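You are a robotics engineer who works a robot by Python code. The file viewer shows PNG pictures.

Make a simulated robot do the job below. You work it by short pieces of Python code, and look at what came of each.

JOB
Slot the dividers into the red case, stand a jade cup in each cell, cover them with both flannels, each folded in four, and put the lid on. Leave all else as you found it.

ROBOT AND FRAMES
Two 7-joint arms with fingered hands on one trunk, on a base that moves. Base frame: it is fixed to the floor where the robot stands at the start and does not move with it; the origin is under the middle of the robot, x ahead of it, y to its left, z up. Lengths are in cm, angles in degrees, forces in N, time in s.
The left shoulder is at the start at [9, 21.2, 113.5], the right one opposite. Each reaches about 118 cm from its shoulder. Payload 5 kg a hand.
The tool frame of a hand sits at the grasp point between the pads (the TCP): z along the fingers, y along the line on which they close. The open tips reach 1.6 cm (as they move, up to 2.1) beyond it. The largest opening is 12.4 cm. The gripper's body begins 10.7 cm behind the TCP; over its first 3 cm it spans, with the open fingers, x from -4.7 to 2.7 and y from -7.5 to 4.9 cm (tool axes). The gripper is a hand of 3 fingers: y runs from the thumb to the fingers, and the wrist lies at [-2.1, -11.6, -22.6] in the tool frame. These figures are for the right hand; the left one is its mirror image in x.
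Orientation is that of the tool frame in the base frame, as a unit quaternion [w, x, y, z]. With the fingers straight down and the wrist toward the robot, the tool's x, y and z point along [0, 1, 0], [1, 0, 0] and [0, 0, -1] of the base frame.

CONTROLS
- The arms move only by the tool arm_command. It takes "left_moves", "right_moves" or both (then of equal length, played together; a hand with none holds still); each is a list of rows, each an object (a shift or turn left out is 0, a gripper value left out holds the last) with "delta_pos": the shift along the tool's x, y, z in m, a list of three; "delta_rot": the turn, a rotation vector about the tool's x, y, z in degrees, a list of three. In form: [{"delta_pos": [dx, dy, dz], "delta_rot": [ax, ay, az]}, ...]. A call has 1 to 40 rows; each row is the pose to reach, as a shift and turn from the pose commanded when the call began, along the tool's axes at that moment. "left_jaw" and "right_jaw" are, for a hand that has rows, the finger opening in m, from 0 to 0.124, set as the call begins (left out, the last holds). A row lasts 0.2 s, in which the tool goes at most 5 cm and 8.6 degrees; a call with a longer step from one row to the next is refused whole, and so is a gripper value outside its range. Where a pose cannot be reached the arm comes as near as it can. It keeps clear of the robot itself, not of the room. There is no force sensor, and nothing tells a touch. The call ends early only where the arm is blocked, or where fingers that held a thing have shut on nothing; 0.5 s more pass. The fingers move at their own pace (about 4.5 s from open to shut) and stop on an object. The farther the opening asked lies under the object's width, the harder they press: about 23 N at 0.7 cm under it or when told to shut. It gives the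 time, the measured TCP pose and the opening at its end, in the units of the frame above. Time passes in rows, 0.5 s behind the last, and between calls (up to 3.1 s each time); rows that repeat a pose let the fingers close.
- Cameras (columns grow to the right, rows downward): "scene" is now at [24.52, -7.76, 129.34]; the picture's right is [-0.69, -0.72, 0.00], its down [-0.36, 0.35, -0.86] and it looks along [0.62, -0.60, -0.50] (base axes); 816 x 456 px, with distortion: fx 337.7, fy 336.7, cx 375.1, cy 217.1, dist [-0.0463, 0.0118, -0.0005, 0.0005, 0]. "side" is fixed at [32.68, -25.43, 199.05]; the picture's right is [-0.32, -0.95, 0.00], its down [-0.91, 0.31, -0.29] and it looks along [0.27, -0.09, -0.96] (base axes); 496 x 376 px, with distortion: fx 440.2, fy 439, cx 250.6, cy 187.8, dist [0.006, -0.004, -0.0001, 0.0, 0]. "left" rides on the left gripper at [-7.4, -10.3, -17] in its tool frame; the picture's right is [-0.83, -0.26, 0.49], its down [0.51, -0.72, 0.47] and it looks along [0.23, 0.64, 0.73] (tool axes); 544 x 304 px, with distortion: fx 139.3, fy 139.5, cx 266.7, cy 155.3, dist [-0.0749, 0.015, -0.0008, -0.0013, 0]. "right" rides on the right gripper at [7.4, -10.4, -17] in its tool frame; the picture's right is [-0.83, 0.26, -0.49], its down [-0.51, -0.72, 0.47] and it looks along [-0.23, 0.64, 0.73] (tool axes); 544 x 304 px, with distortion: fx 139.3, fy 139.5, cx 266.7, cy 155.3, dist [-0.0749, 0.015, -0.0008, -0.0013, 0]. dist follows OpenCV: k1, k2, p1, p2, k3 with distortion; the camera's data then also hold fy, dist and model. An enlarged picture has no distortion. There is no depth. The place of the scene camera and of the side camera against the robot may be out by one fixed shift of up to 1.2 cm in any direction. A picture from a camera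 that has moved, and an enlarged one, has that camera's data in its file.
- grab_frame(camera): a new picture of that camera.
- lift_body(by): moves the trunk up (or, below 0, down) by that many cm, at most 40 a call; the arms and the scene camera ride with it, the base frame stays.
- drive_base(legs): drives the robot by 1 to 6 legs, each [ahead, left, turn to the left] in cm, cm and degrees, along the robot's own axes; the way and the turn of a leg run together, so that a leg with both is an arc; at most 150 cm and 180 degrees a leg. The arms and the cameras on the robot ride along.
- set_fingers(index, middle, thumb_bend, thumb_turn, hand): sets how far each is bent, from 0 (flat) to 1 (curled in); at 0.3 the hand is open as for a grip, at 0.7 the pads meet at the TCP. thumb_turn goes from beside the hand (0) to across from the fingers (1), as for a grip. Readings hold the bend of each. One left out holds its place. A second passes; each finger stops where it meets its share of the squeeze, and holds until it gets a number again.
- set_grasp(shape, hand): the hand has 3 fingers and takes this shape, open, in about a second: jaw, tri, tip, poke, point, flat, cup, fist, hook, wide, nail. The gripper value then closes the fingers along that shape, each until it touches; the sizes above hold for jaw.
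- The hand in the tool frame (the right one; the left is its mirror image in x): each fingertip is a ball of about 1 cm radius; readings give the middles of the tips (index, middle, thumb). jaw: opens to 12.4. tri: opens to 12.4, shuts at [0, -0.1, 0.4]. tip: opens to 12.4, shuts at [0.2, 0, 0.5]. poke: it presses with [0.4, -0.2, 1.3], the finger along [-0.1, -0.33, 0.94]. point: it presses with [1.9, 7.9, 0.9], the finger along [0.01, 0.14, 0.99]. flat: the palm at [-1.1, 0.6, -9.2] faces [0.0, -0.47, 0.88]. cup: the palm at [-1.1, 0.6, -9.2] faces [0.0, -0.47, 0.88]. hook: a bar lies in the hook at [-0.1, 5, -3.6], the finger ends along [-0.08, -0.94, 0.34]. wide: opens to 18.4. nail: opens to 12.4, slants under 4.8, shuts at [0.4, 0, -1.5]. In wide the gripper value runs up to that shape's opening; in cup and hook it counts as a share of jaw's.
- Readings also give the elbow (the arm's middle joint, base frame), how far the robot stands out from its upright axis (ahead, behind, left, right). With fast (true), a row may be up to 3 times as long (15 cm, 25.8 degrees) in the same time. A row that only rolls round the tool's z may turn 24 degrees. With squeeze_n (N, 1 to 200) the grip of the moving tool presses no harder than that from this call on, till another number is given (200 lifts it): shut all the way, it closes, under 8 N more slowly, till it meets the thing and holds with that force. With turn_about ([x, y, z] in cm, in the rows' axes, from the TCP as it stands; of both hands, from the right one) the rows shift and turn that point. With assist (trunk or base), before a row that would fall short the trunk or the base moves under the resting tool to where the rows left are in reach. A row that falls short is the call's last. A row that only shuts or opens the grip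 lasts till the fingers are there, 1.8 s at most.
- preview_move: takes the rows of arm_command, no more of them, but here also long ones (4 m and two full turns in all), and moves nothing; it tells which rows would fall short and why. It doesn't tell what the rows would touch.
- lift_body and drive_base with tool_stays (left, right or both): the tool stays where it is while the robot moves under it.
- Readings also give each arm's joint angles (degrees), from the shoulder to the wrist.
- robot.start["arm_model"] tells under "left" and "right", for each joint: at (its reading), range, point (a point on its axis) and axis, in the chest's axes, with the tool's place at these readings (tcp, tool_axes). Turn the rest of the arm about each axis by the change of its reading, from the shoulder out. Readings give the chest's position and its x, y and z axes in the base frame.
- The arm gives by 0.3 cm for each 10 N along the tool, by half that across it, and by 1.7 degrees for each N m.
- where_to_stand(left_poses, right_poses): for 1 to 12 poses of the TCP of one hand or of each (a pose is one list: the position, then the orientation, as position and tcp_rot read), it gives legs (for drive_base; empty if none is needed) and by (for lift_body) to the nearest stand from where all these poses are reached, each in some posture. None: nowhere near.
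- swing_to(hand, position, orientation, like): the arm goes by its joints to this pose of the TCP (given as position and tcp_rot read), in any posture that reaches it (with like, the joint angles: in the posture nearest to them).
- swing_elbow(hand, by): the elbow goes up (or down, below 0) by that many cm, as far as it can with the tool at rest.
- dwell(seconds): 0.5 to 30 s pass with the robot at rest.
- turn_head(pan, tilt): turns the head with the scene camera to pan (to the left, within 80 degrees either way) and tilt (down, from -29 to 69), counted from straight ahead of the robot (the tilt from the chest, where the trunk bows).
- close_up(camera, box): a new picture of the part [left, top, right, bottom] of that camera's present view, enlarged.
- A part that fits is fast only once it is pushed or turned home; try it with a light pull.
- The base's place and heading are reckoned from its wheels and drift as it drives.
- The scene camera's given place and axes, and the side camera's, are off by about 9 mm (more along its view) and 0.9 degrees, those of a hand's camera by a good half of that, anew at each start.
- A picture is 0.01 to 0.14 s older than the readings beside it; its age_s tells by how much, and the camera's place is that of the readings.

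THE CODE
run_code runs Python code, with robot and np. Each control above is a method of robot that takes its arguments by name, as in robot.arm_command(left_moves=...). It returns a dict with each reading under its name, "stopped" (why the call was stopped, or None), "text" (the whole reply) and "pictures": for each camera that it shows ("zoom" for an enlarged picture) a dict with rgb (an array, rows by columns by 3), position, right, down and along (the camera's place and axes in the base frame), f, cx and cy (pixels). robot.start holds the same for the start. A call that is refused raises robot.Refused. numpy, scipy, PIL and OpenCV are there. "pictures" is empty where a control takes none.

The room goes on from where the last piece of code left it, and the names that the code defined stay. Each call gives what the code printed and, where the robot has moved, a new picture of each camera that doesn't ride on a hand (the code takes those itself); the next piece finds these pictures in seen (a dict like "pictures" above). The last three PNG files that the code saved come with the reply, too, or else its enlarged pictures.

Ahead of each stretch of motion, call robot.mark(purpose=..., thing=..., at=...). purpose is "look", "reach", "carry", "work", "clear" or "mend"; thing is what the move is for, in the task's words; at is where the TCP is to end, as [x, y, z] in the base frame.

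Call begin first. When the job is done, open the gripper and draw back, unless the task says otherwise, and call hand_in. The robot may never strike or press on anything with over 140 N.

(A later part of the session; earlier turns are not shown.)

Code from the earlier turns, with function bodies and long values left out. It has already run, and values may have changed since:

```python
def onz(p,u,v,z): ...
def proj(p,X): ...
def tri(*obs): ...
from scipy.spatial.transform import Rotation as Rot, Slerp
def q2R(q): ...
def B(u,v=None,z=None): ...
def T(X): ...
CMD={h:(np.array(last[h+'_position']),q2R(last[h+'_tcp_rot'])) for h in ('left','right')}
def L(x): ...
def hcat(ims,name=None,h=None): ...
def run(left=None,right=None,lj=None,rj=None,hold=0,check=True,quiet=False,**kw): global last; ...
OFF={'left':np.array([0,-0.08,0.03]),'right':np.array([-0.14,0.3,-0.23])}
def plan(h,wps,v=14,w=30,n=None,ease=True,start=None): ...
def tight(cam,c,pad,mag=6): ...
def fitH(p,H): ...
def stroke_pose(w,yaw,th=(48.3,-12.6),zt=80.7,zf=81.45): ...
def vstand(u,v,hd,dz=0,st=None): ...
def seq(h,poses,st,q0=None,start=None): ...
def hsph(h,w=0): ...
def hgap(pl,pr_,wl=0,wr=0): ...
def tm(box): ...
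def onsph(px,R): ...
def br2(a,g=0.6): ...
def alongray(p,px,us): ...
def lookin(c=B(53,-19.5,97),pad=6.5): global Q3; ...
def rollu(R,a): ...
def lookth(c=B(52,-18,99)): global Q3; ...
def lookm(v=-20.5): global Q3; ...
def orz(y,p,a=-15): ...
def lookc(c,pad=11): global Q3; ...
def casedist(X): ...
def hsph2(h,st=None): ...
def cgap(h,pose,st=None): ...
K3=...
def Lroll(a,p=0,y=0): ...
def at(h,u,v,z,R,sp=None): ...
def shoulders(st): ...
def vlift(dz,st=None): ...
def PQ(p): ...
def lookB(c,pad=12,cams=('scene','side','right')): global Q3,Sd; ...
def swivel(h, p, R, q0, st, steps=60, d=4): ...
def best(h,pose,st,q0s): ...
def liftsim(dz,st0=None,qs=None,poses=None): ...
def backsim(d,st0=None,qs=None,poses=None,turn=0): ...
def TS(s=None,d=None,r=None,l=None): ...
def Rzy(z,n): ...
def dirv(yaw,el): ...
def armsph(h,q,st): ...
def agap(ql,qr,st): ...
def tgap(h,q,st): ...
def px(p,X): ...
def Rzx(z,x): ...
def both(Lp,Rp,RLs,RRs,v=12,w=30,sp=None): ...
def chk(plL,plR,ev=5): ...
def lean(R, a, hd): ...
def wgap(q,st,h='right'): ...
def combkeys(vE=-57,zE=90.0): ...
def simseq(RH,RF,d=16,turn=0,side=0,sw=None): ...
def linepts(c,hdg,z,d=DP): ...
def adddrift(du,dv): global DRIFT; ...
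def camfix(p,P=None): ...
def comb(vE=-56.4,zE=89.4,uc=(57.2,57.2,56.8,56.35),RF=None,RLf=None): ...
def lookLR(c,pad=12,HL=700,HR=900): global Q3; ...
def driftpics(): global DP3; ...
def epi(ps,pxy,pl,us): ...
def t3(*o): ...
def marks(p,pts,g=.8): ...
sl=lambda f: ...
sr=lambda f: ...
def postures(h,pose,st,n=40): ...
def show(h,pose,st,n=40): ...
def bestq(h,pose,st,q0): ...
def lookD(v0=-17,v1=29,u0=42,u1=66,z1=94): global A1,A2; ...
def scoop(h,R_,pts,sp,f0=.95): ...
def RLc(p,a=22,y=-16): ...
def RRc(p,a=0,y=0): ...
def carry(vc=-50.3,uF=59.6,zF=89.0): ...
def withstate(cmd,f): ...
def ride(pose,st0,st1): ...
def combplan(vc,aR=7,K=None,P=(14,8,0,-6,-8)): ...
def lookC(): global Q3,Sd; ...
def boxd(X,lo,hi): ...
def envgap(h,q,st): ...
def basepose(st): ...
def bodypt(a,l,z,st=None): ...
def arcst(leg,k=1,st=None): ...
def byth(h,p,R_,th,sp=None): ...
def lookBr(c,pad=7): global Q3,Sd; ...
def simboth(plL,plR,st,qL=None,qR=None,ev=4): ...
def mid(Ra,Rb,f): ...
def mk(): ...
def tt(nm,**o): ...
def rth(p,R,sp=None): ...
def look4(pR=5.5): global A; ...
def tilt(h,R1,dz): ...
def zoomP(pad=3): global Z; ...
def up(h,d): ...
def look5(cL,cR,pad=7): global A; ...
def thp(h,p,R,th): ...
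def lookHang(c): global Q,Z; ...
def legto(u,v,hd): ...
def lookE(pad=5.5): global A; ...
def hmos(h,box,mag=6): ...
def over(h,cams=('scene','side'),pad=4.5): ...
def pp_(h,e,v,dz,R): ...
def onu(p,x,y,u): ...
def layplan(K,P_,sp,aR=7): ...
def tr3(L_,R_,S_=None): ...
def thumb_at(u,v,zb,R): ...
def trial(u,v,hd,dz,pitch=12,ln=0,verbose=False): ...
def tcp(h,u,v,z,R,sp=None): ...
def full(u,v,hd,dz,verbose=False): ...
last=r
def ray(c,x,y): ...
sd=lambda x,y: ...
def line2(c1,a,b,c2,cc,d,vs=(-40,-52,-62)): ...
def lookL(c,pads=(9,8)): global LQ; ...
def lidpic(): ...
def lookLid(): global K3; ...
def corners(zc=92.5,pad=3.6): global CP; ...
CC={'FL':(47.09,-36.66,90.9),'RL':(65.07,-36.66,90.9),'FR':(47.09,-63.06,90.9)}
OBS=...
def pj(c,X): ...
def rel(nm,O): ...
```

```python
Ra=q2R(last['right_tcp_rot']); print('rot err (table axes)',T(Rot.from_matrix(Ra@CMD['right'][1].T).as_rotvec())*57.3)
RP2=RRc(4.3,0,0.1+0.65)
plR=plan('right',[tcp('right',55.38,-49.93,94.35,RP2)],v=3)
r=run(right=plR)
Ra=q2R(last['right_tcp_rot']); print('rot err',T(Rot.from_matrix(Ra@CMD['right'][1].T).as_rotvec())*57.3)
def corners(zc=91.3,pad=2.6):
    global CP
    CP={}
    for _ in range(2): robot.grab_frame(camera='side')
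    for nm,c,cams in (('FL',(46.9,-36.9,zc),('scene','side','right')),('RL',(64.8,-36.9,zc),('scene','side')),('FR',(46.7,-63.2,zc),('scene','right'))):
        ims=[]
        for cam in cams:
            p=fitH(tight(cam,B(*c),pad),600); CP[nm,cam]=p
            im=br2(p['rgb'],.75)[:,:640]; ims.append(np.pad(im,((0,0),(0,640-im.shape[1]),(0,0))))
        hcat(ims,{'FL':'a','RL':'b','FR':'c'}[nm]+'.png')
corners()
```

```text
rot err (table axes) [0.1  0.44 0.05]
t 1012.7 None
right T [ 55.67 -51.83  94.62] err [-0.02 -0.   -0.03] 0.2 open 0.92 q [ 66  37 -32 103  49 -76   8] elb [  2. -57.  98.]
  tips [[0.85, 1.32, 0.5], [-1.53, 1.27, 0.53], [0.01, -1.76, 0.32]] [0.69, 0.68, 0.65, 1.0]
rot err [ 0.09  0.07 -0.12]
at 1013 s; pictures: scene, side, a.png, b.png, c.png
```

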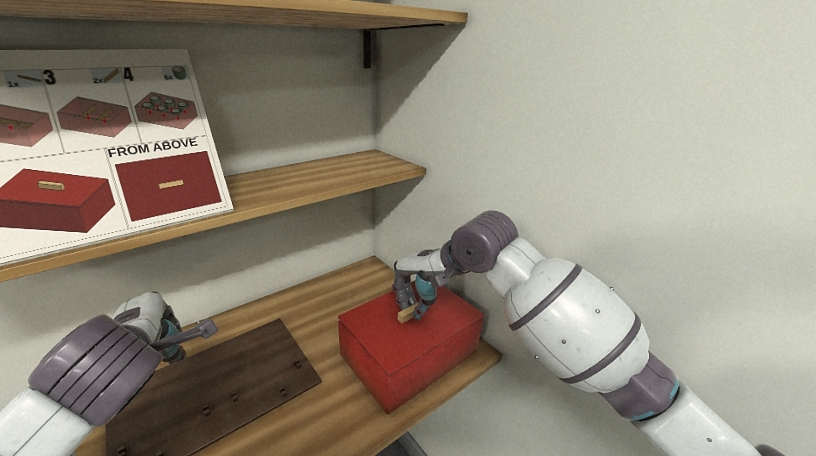

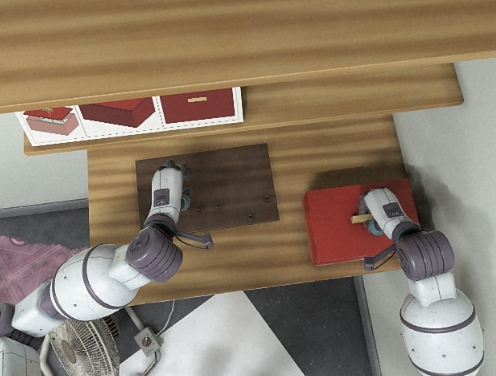

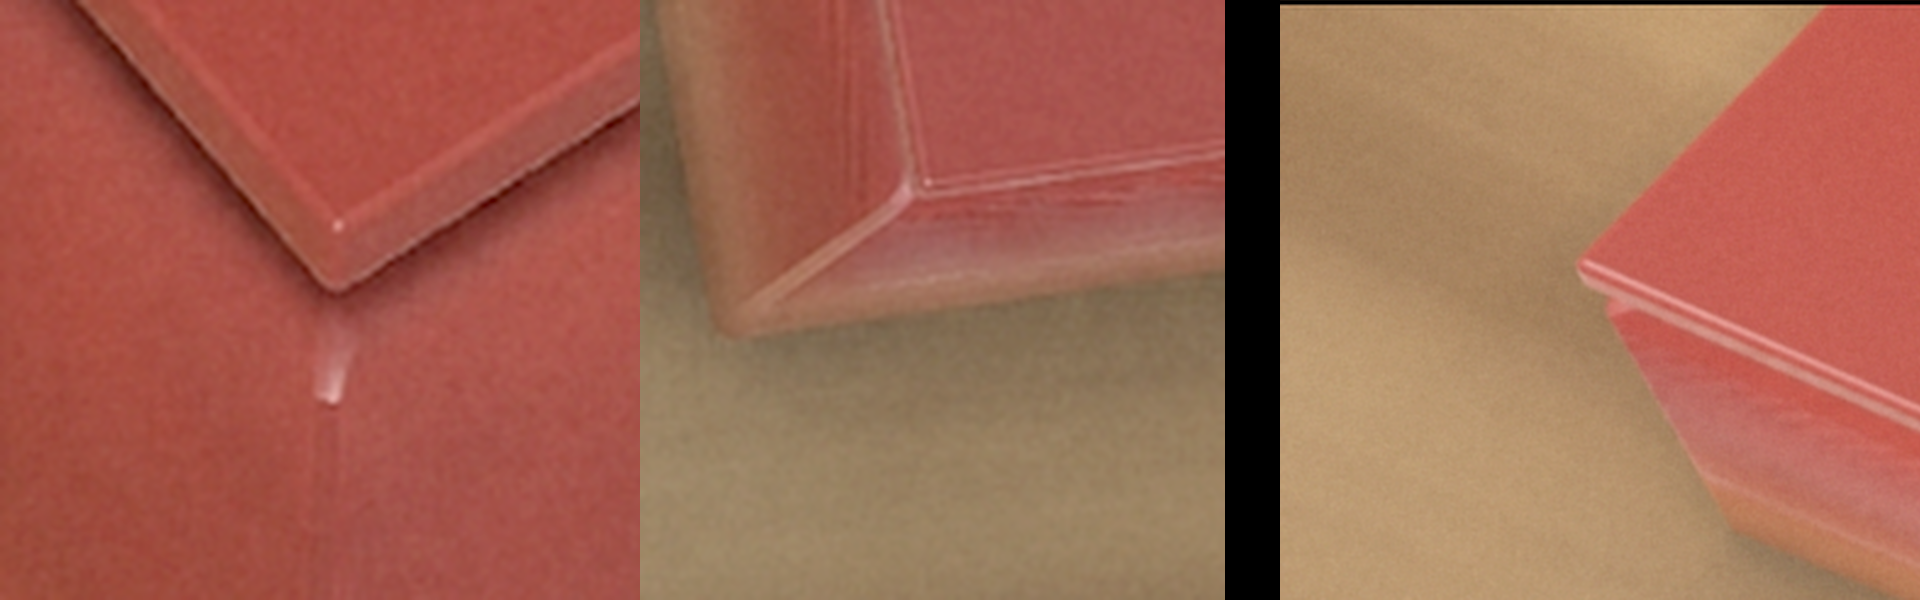

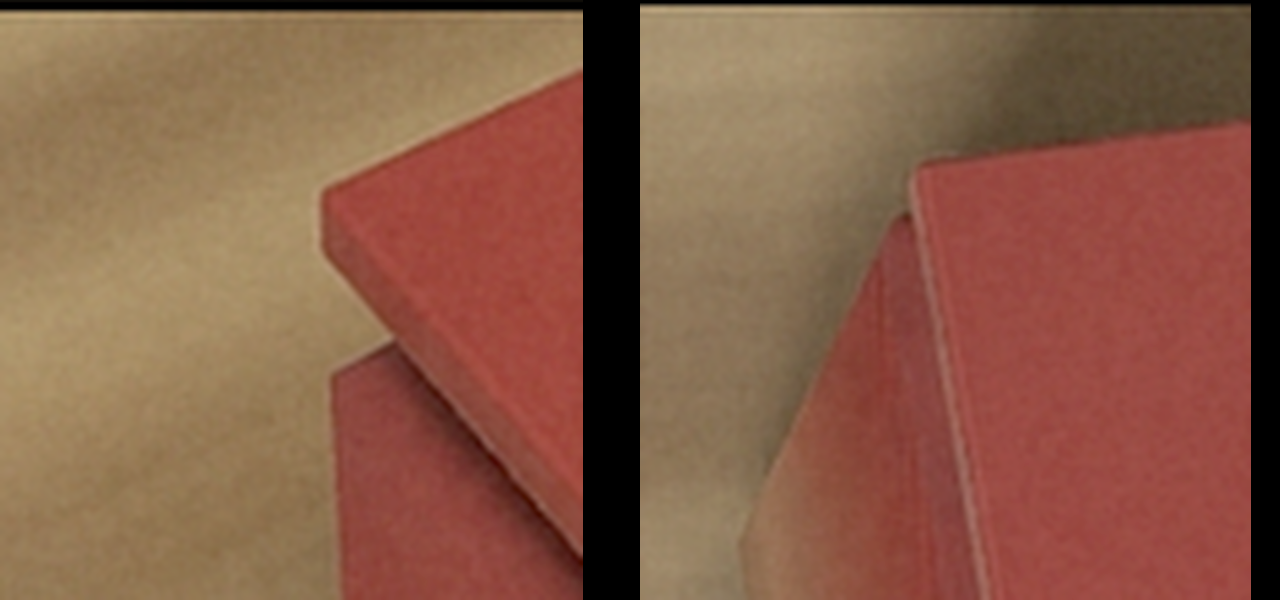

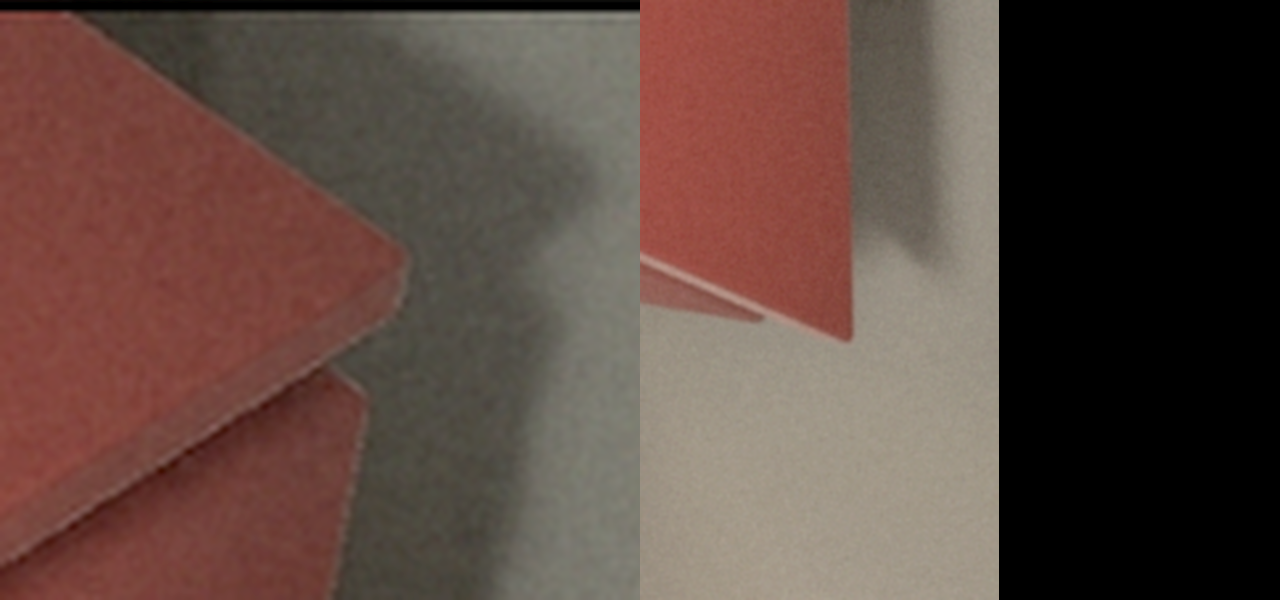

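```python
OBS={('FL','scene'):((339,228),(330,404)),('FL','side'):((282,190),(255,216)),('FL','right'):((298,264),(328,315)),('RL','scene'):((321,193),(331,378)),('RL','side'):((278,164),(252,218)),('FR','scene'):((410,257),(369,396)),('FR','right'):((213,343),(126,323))}
for nm in CC: print(nm,rel(nm,OBS))
```

```text
scene model-seen [-45. -47.] [[-1.29, 1.07], [-1.53, 1.28]]
    side model-seen [ 1. 73.] [[-0.13, 0.37], [-0.17, 0.44]]
    right model-seen [ 53. -70.] [[-0.45, -0.58], [-0.53, -0.7]]
FL (array([-0.  ,  0.01,  1.53]), [0.02, 0.05, 0.04])
    scene model-seen [-76. -30.] [[-1.94, 1.04], [-2.33, 1.25]]
    side model-seen [19. 69.] [[-0.5, 0.35], [-0.6, 0.42]]
RL (array([ 0.01, -0.  ,  1.59]), [0.0, 0.0])
    scene model-seen [-76. -66.] [[-1.51, 2.4], [-1.75, 2.81]]
    right model-seen [  9. -95.] [[-0.53, 2.53], [-0.61, 2.97]]
FR (array([-0.08, -0.04,  1.25]), [0.01, 0.01])
at 1013 s; pictures: none, as the robot has not moved
```

```python
RP3=RRc(4.2,0.4,0.8)
robot.mark(purpose='work',thing='lid',at=[float(x) for x in tcp('right',55.4,-49.92,92.8,None)[0]])
plR=plan('right',[tcp('right',55.4,-49.92,93.6,RP3,1.5),tcp('right',55.4,-49.92,92.8,RP3,1.5)])
r=run(right=plR,hold=1)
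Ra=q2R(last['right_tcp_rot']); print('rot err',T(Rot.from_matrix(Ra@CMD['right'][1].T).as_rotvec())*57.3)
corners()
```

```text
t 1014.5 None
right T [ 55.72 -51.73  93.93] err [0.01 0.09 0.83] 0.3 open 0.94 q [ 66  37 -32 103  49 -75   7] elb [  2. -57.  98.]
  tips [[0.85, 1.32, 0.5], [-1.51, 1.2, 0.55], [0.01, -1.76, 0.32]] [0.68, 0.68, 0.65, 1.0]
rot err [-0.05 -0.33 -0.03]
at 1015 s; pictures: scene, side, a.png, b.png, c.png
```

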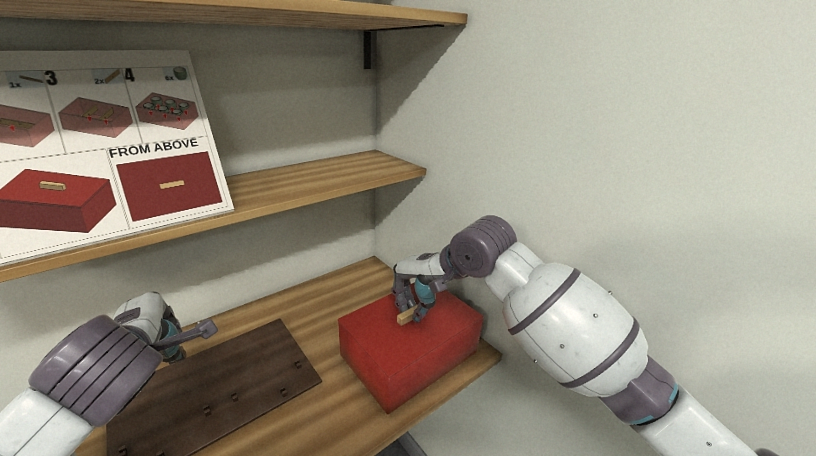

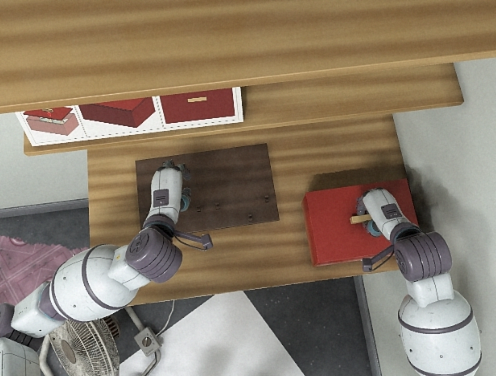

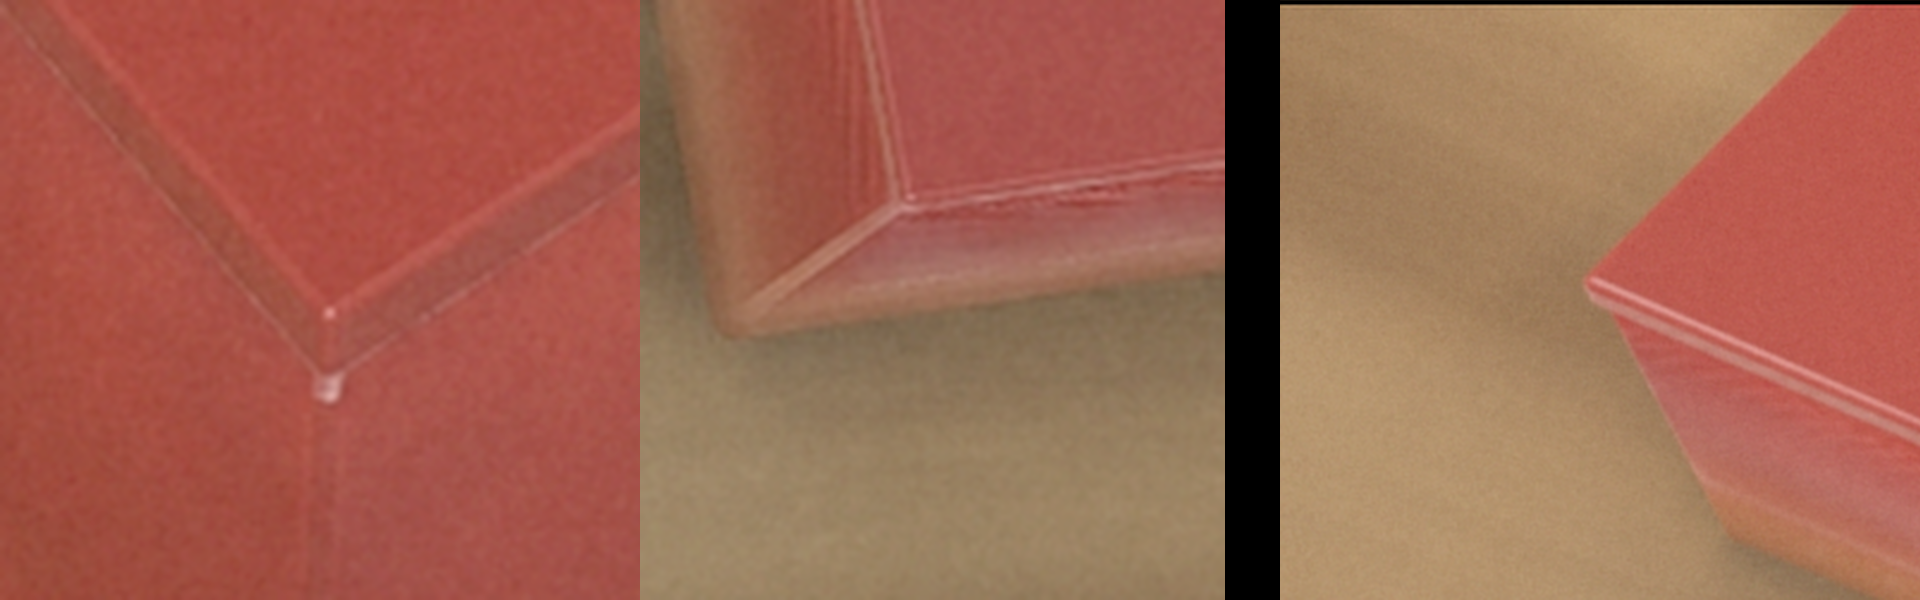

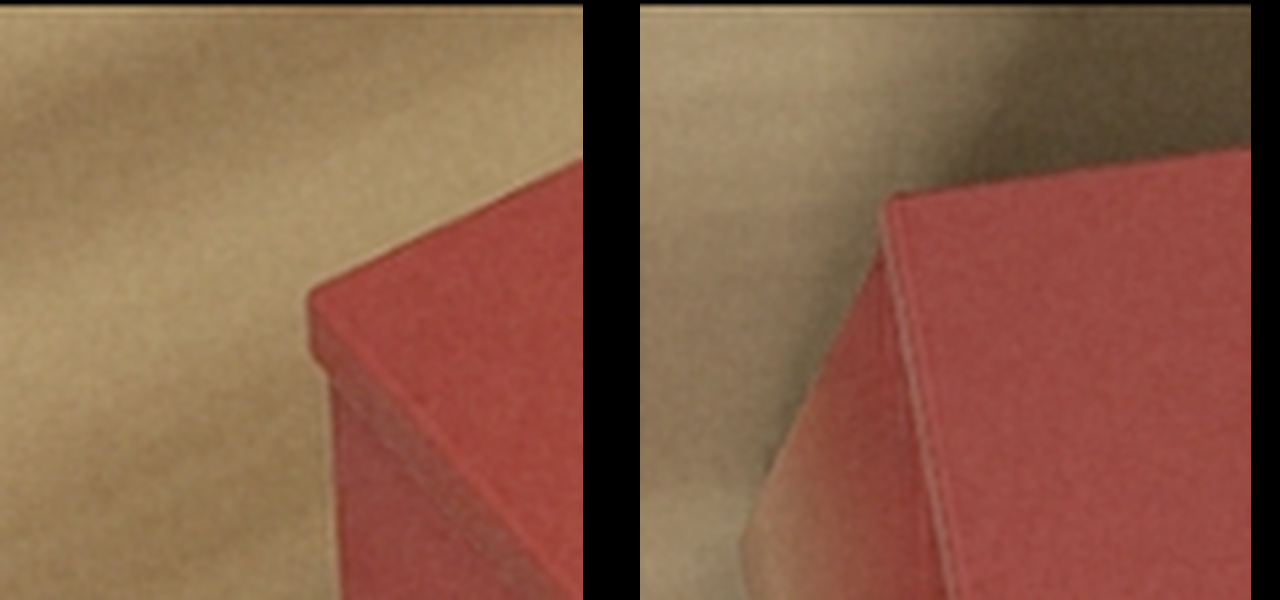

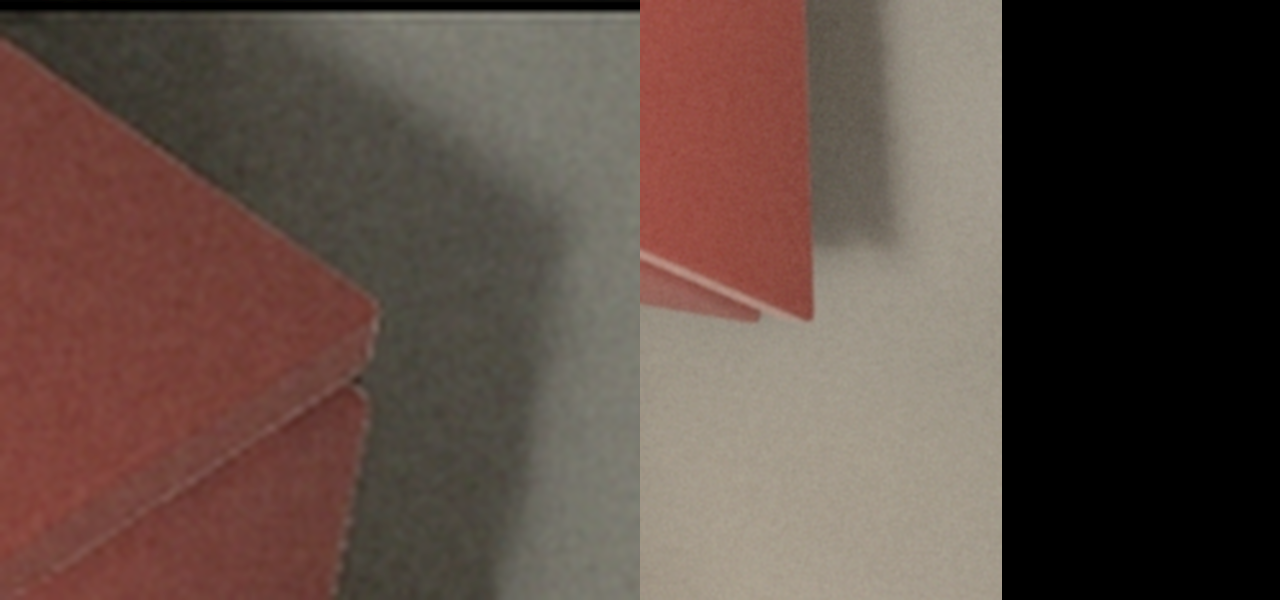

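```python
OBS={('FL','scene'):((330,316),(328,404)),('FL','side'):((263,204),(255,216)),('FL','right'):((305,284),(331,312)),('RL','scene'):((309,295),(329,378)),('RL','side'):((250,197),(252,218)),('FR','scene'):((380,307),(369,396)),('FR','right'):((174,322),(120,322))}
for nm in CC: print(nm,rel(nm,OBS))
CP1=CP
plR=plan('right',[tcp('right',55.4,-49.95,92.15,RP3,1.5)])
r=run(right=plR,hold=1)
corners()
```

```text
scene model-seen [-47. -47.] [[-1.72, 1.47], [-1.96, 1.67]]
    side model-seen [ 1. 73.] [[-0.22, 0.54], [-0.26, 0.61]]
    right model-seen [ 57. -71.] [[-0.62, -0.73], [-0.71, -0.84]]
FL (array([-0.03,  0.06,  0.84]), [0.02, 0.04, 0.03])
    scene model-seen [-78. -31.] [[-2.69, 1.56], [-3.08, 1.77]]
    side model-seen [19. 69.] [[-0.74, 0.61], [-0.84, 0.68]]
RL (array([-0.03,  0.13,  0.81]), [0.0, 0.0])
    scene model-seen [-76. -64.] [[-1.69, 2.93], [-1.93, 3.34]]
    right model-seen [ 11. -93.] [[-0.53, 3.15], [-0.61, 3.6]]
FR (array([ 0.06, -0.04,  0.74]), [0.02, 0.02])
t 1015.6 None
right T [ 55.68 -51.72  93.89] err [-0.03  0.12  1.44] 0.5 open 0.97 q [ 66  37 -32 103  49 -75   7] elb [  2. -57.  98.]
  tips [[0.85, 1.32, 0.5], [-1.55, 1.32, 0.56], [-0.02, -1.73, 0.3]] [0.68, 0.68, 0.65, 1.0]
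at 1016 s; pictures: scene, side, a.png, b.png, c.png
```

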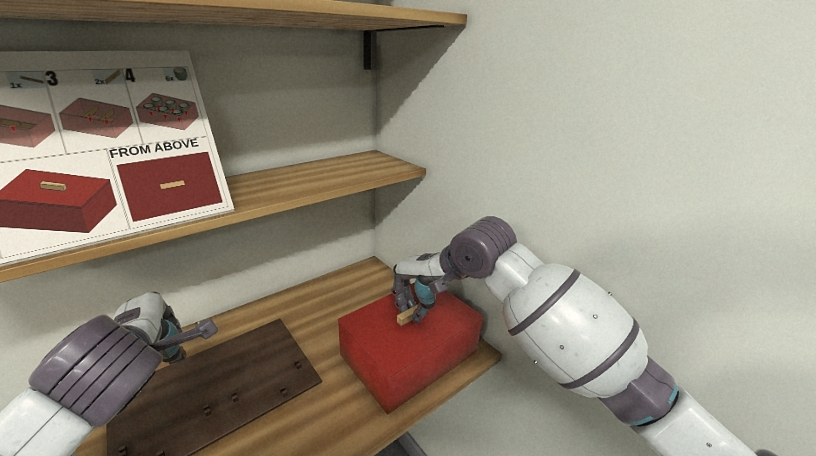

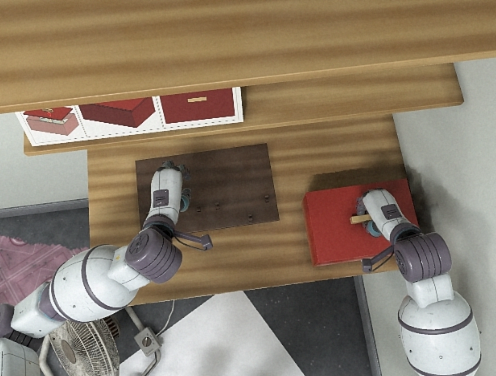

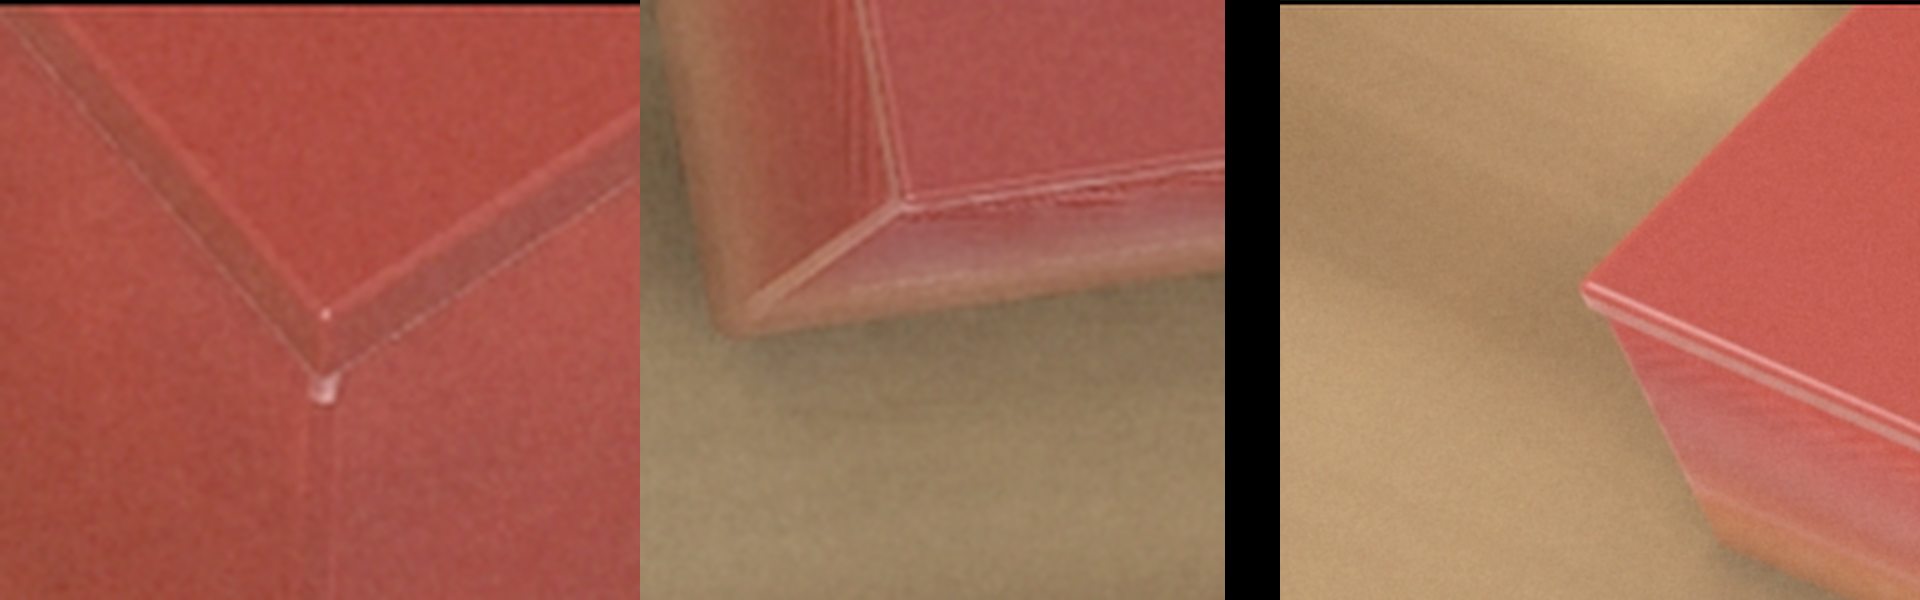

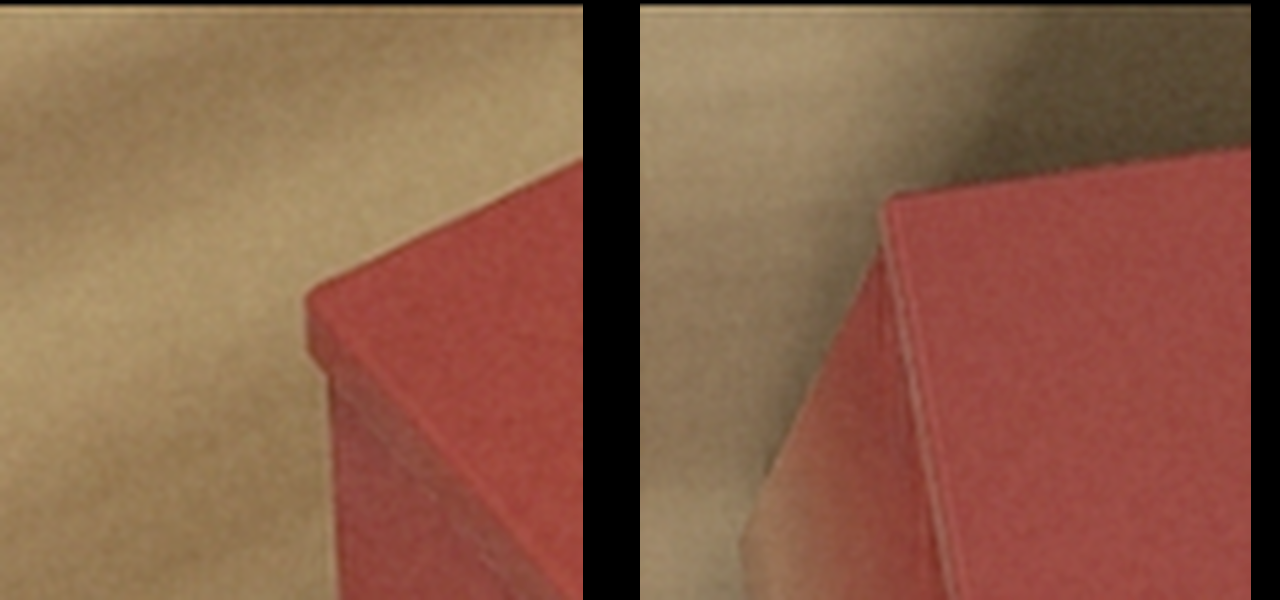

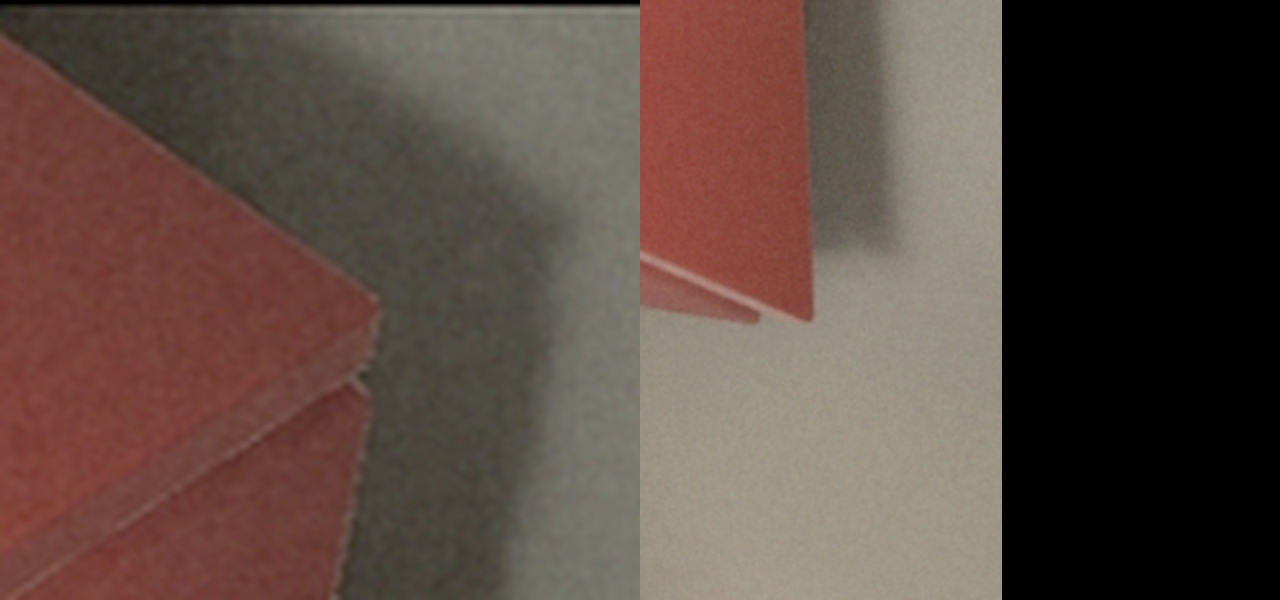

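```python
robot.mark(purpose='work',thing='lid',at=[float(x) for x in tcp('right',55.4,-49.88,93.95,None)[0]])
plR=plan('right',[tcp('right',55.4,-49.88,93.95,RP3,2.5)])
r=run(right=plR,hold=1)
corners()
```

```text
t 1017.1 None
right T [ 55.71 -51.75  94.27] err [-0.01  0.03  0.02] 0.2 open 0.94 q [ 66  37 -32 103  49 -76   7] elb [  2. -57.  98.]
  tips [[0.85, 1.32, 0.5], [-1.55, 1.32, 0.56], [-0.02, -1.73, 0.3]] [0.68, 0.68, 0.65, 1.0]
at 1017 s; pictures: scene, side, a.png, b.png, c.png
```

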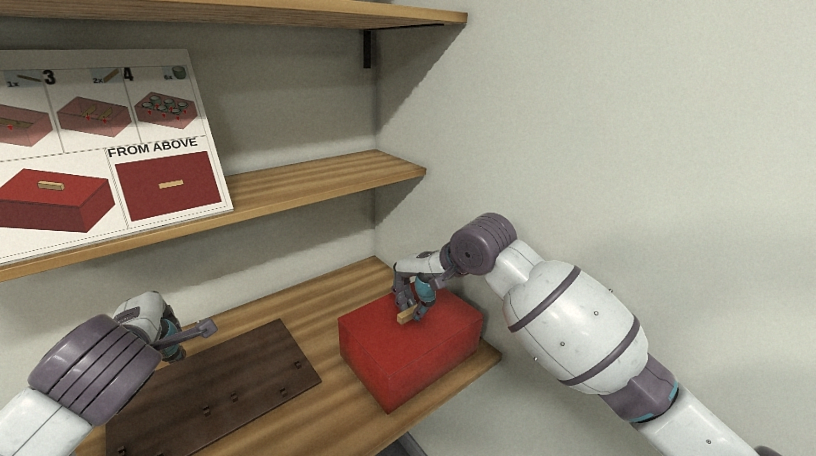

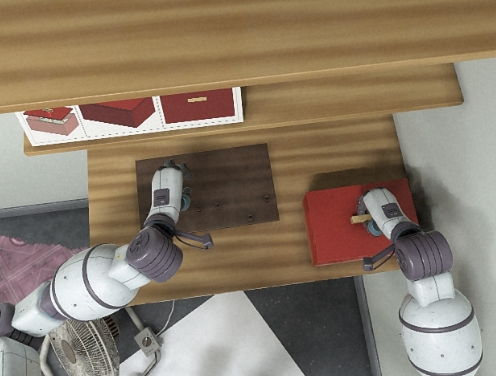

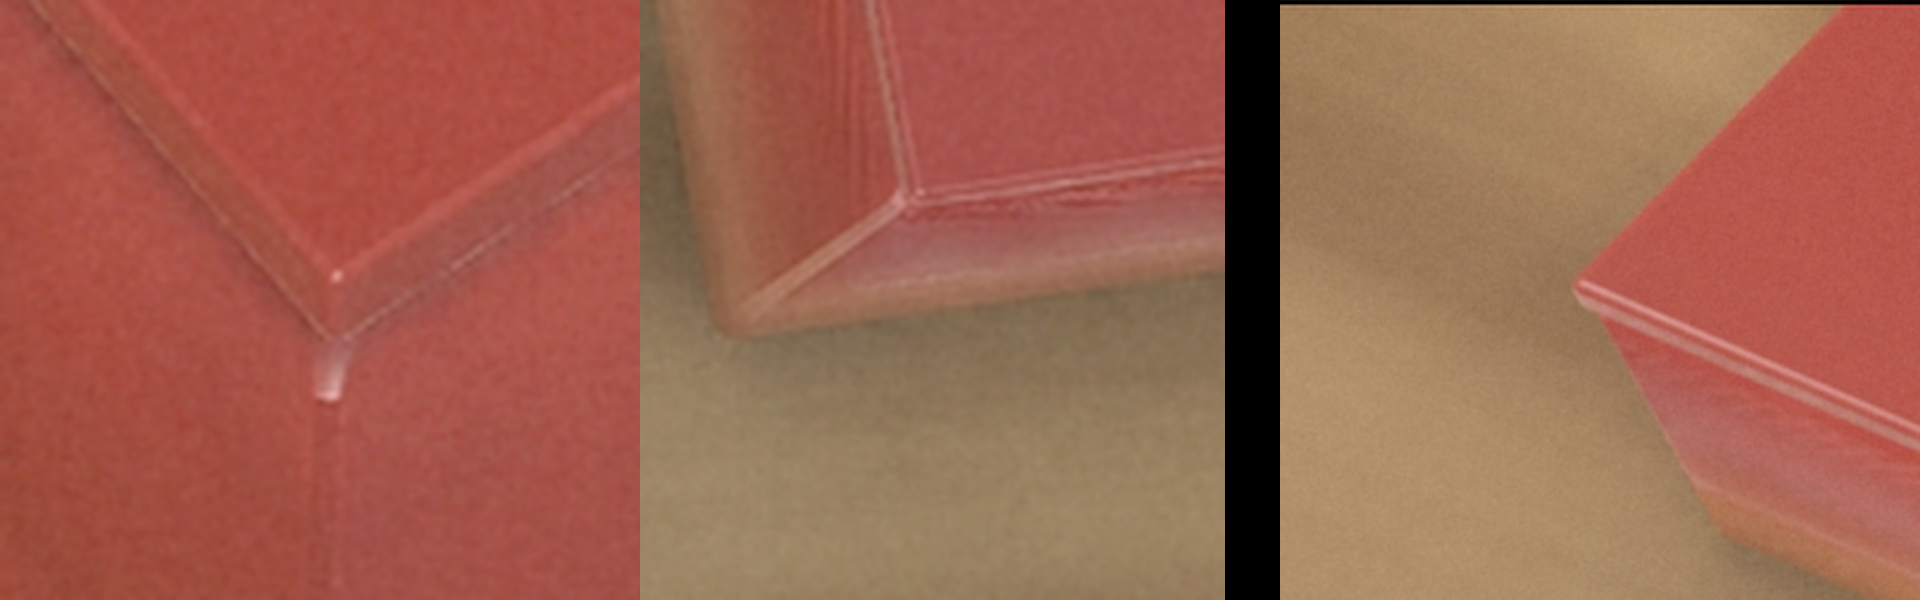

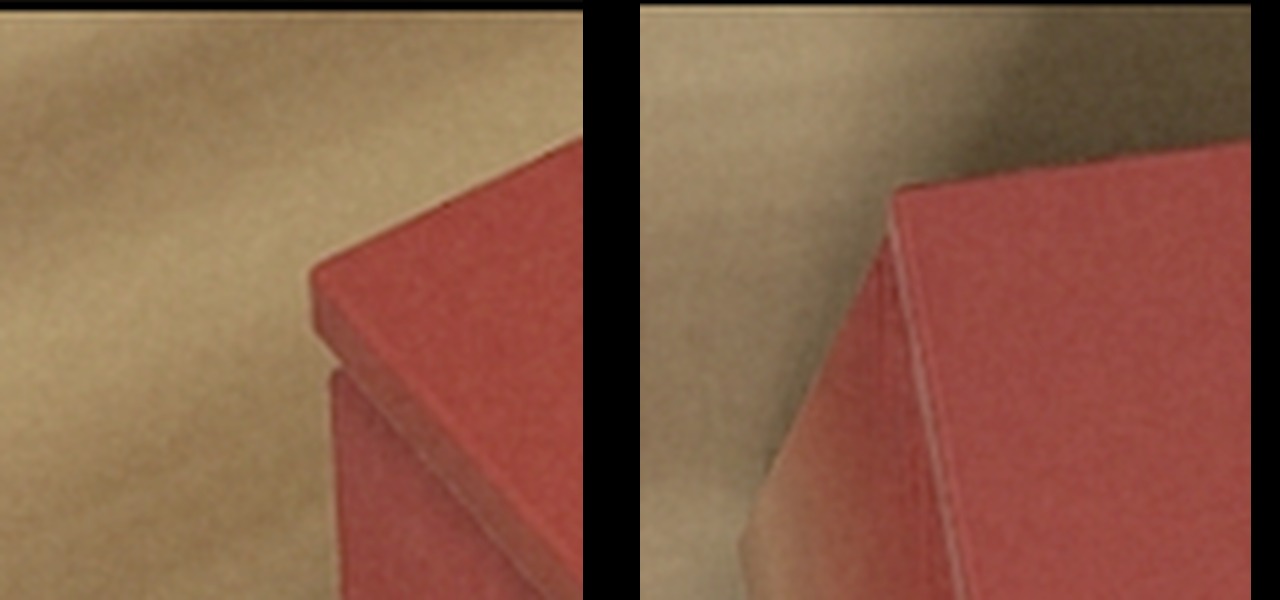

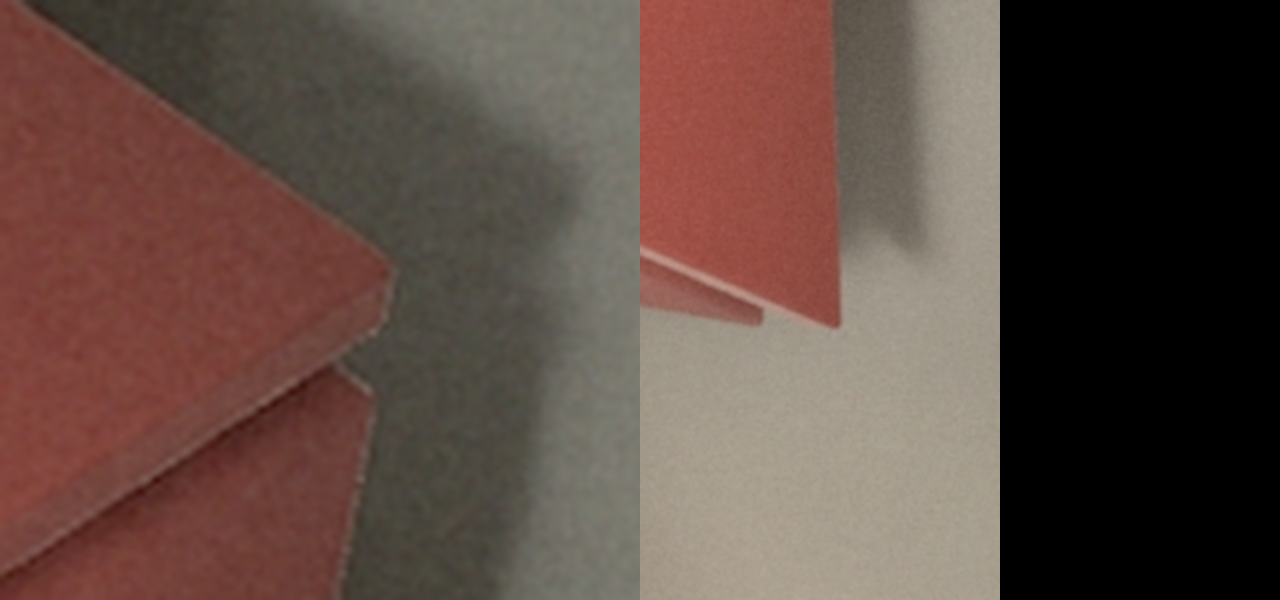

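```python
RP4=RRc(4.3,0.1,0.6)
robot.mark(purpose='work',thing='lid',at=[float(x) for x in tcp('right',55.4,-49.98,91.5,None)[0]])
plR=plan('right',[tcp('right',55.4,-49.96,94.7,RP4,2.5),tcp('right',55.4,-49.98,93.6,RP4,2),tcp('right',55.42,-50.05,91.5,RP4,2.5)])
r=run(right=plR,hold=2)
corners()
Zp=T(np.array(r['right_position'])+OFF['right']); print(Zp)
```

```text
t 1019.8 None
right T [ 55.66 -51.83  94.22] err [-0.07  0.12  2.42] 0.6 open 1.04 q [ 66  37 -32 102  49 -75   7] elb [  2. -57.  98.]
  tips [[0.85, 1.32, 0.5], [-1.55, 1.32, 0.56], [-0.02, -1.73, 0.3]] [0.68, 0.68, 0.65, 1.0]
[ 55.35 -49.93  93.92]
at 1020 s; pictures: scene, side, a.png, b.png, c.png
```

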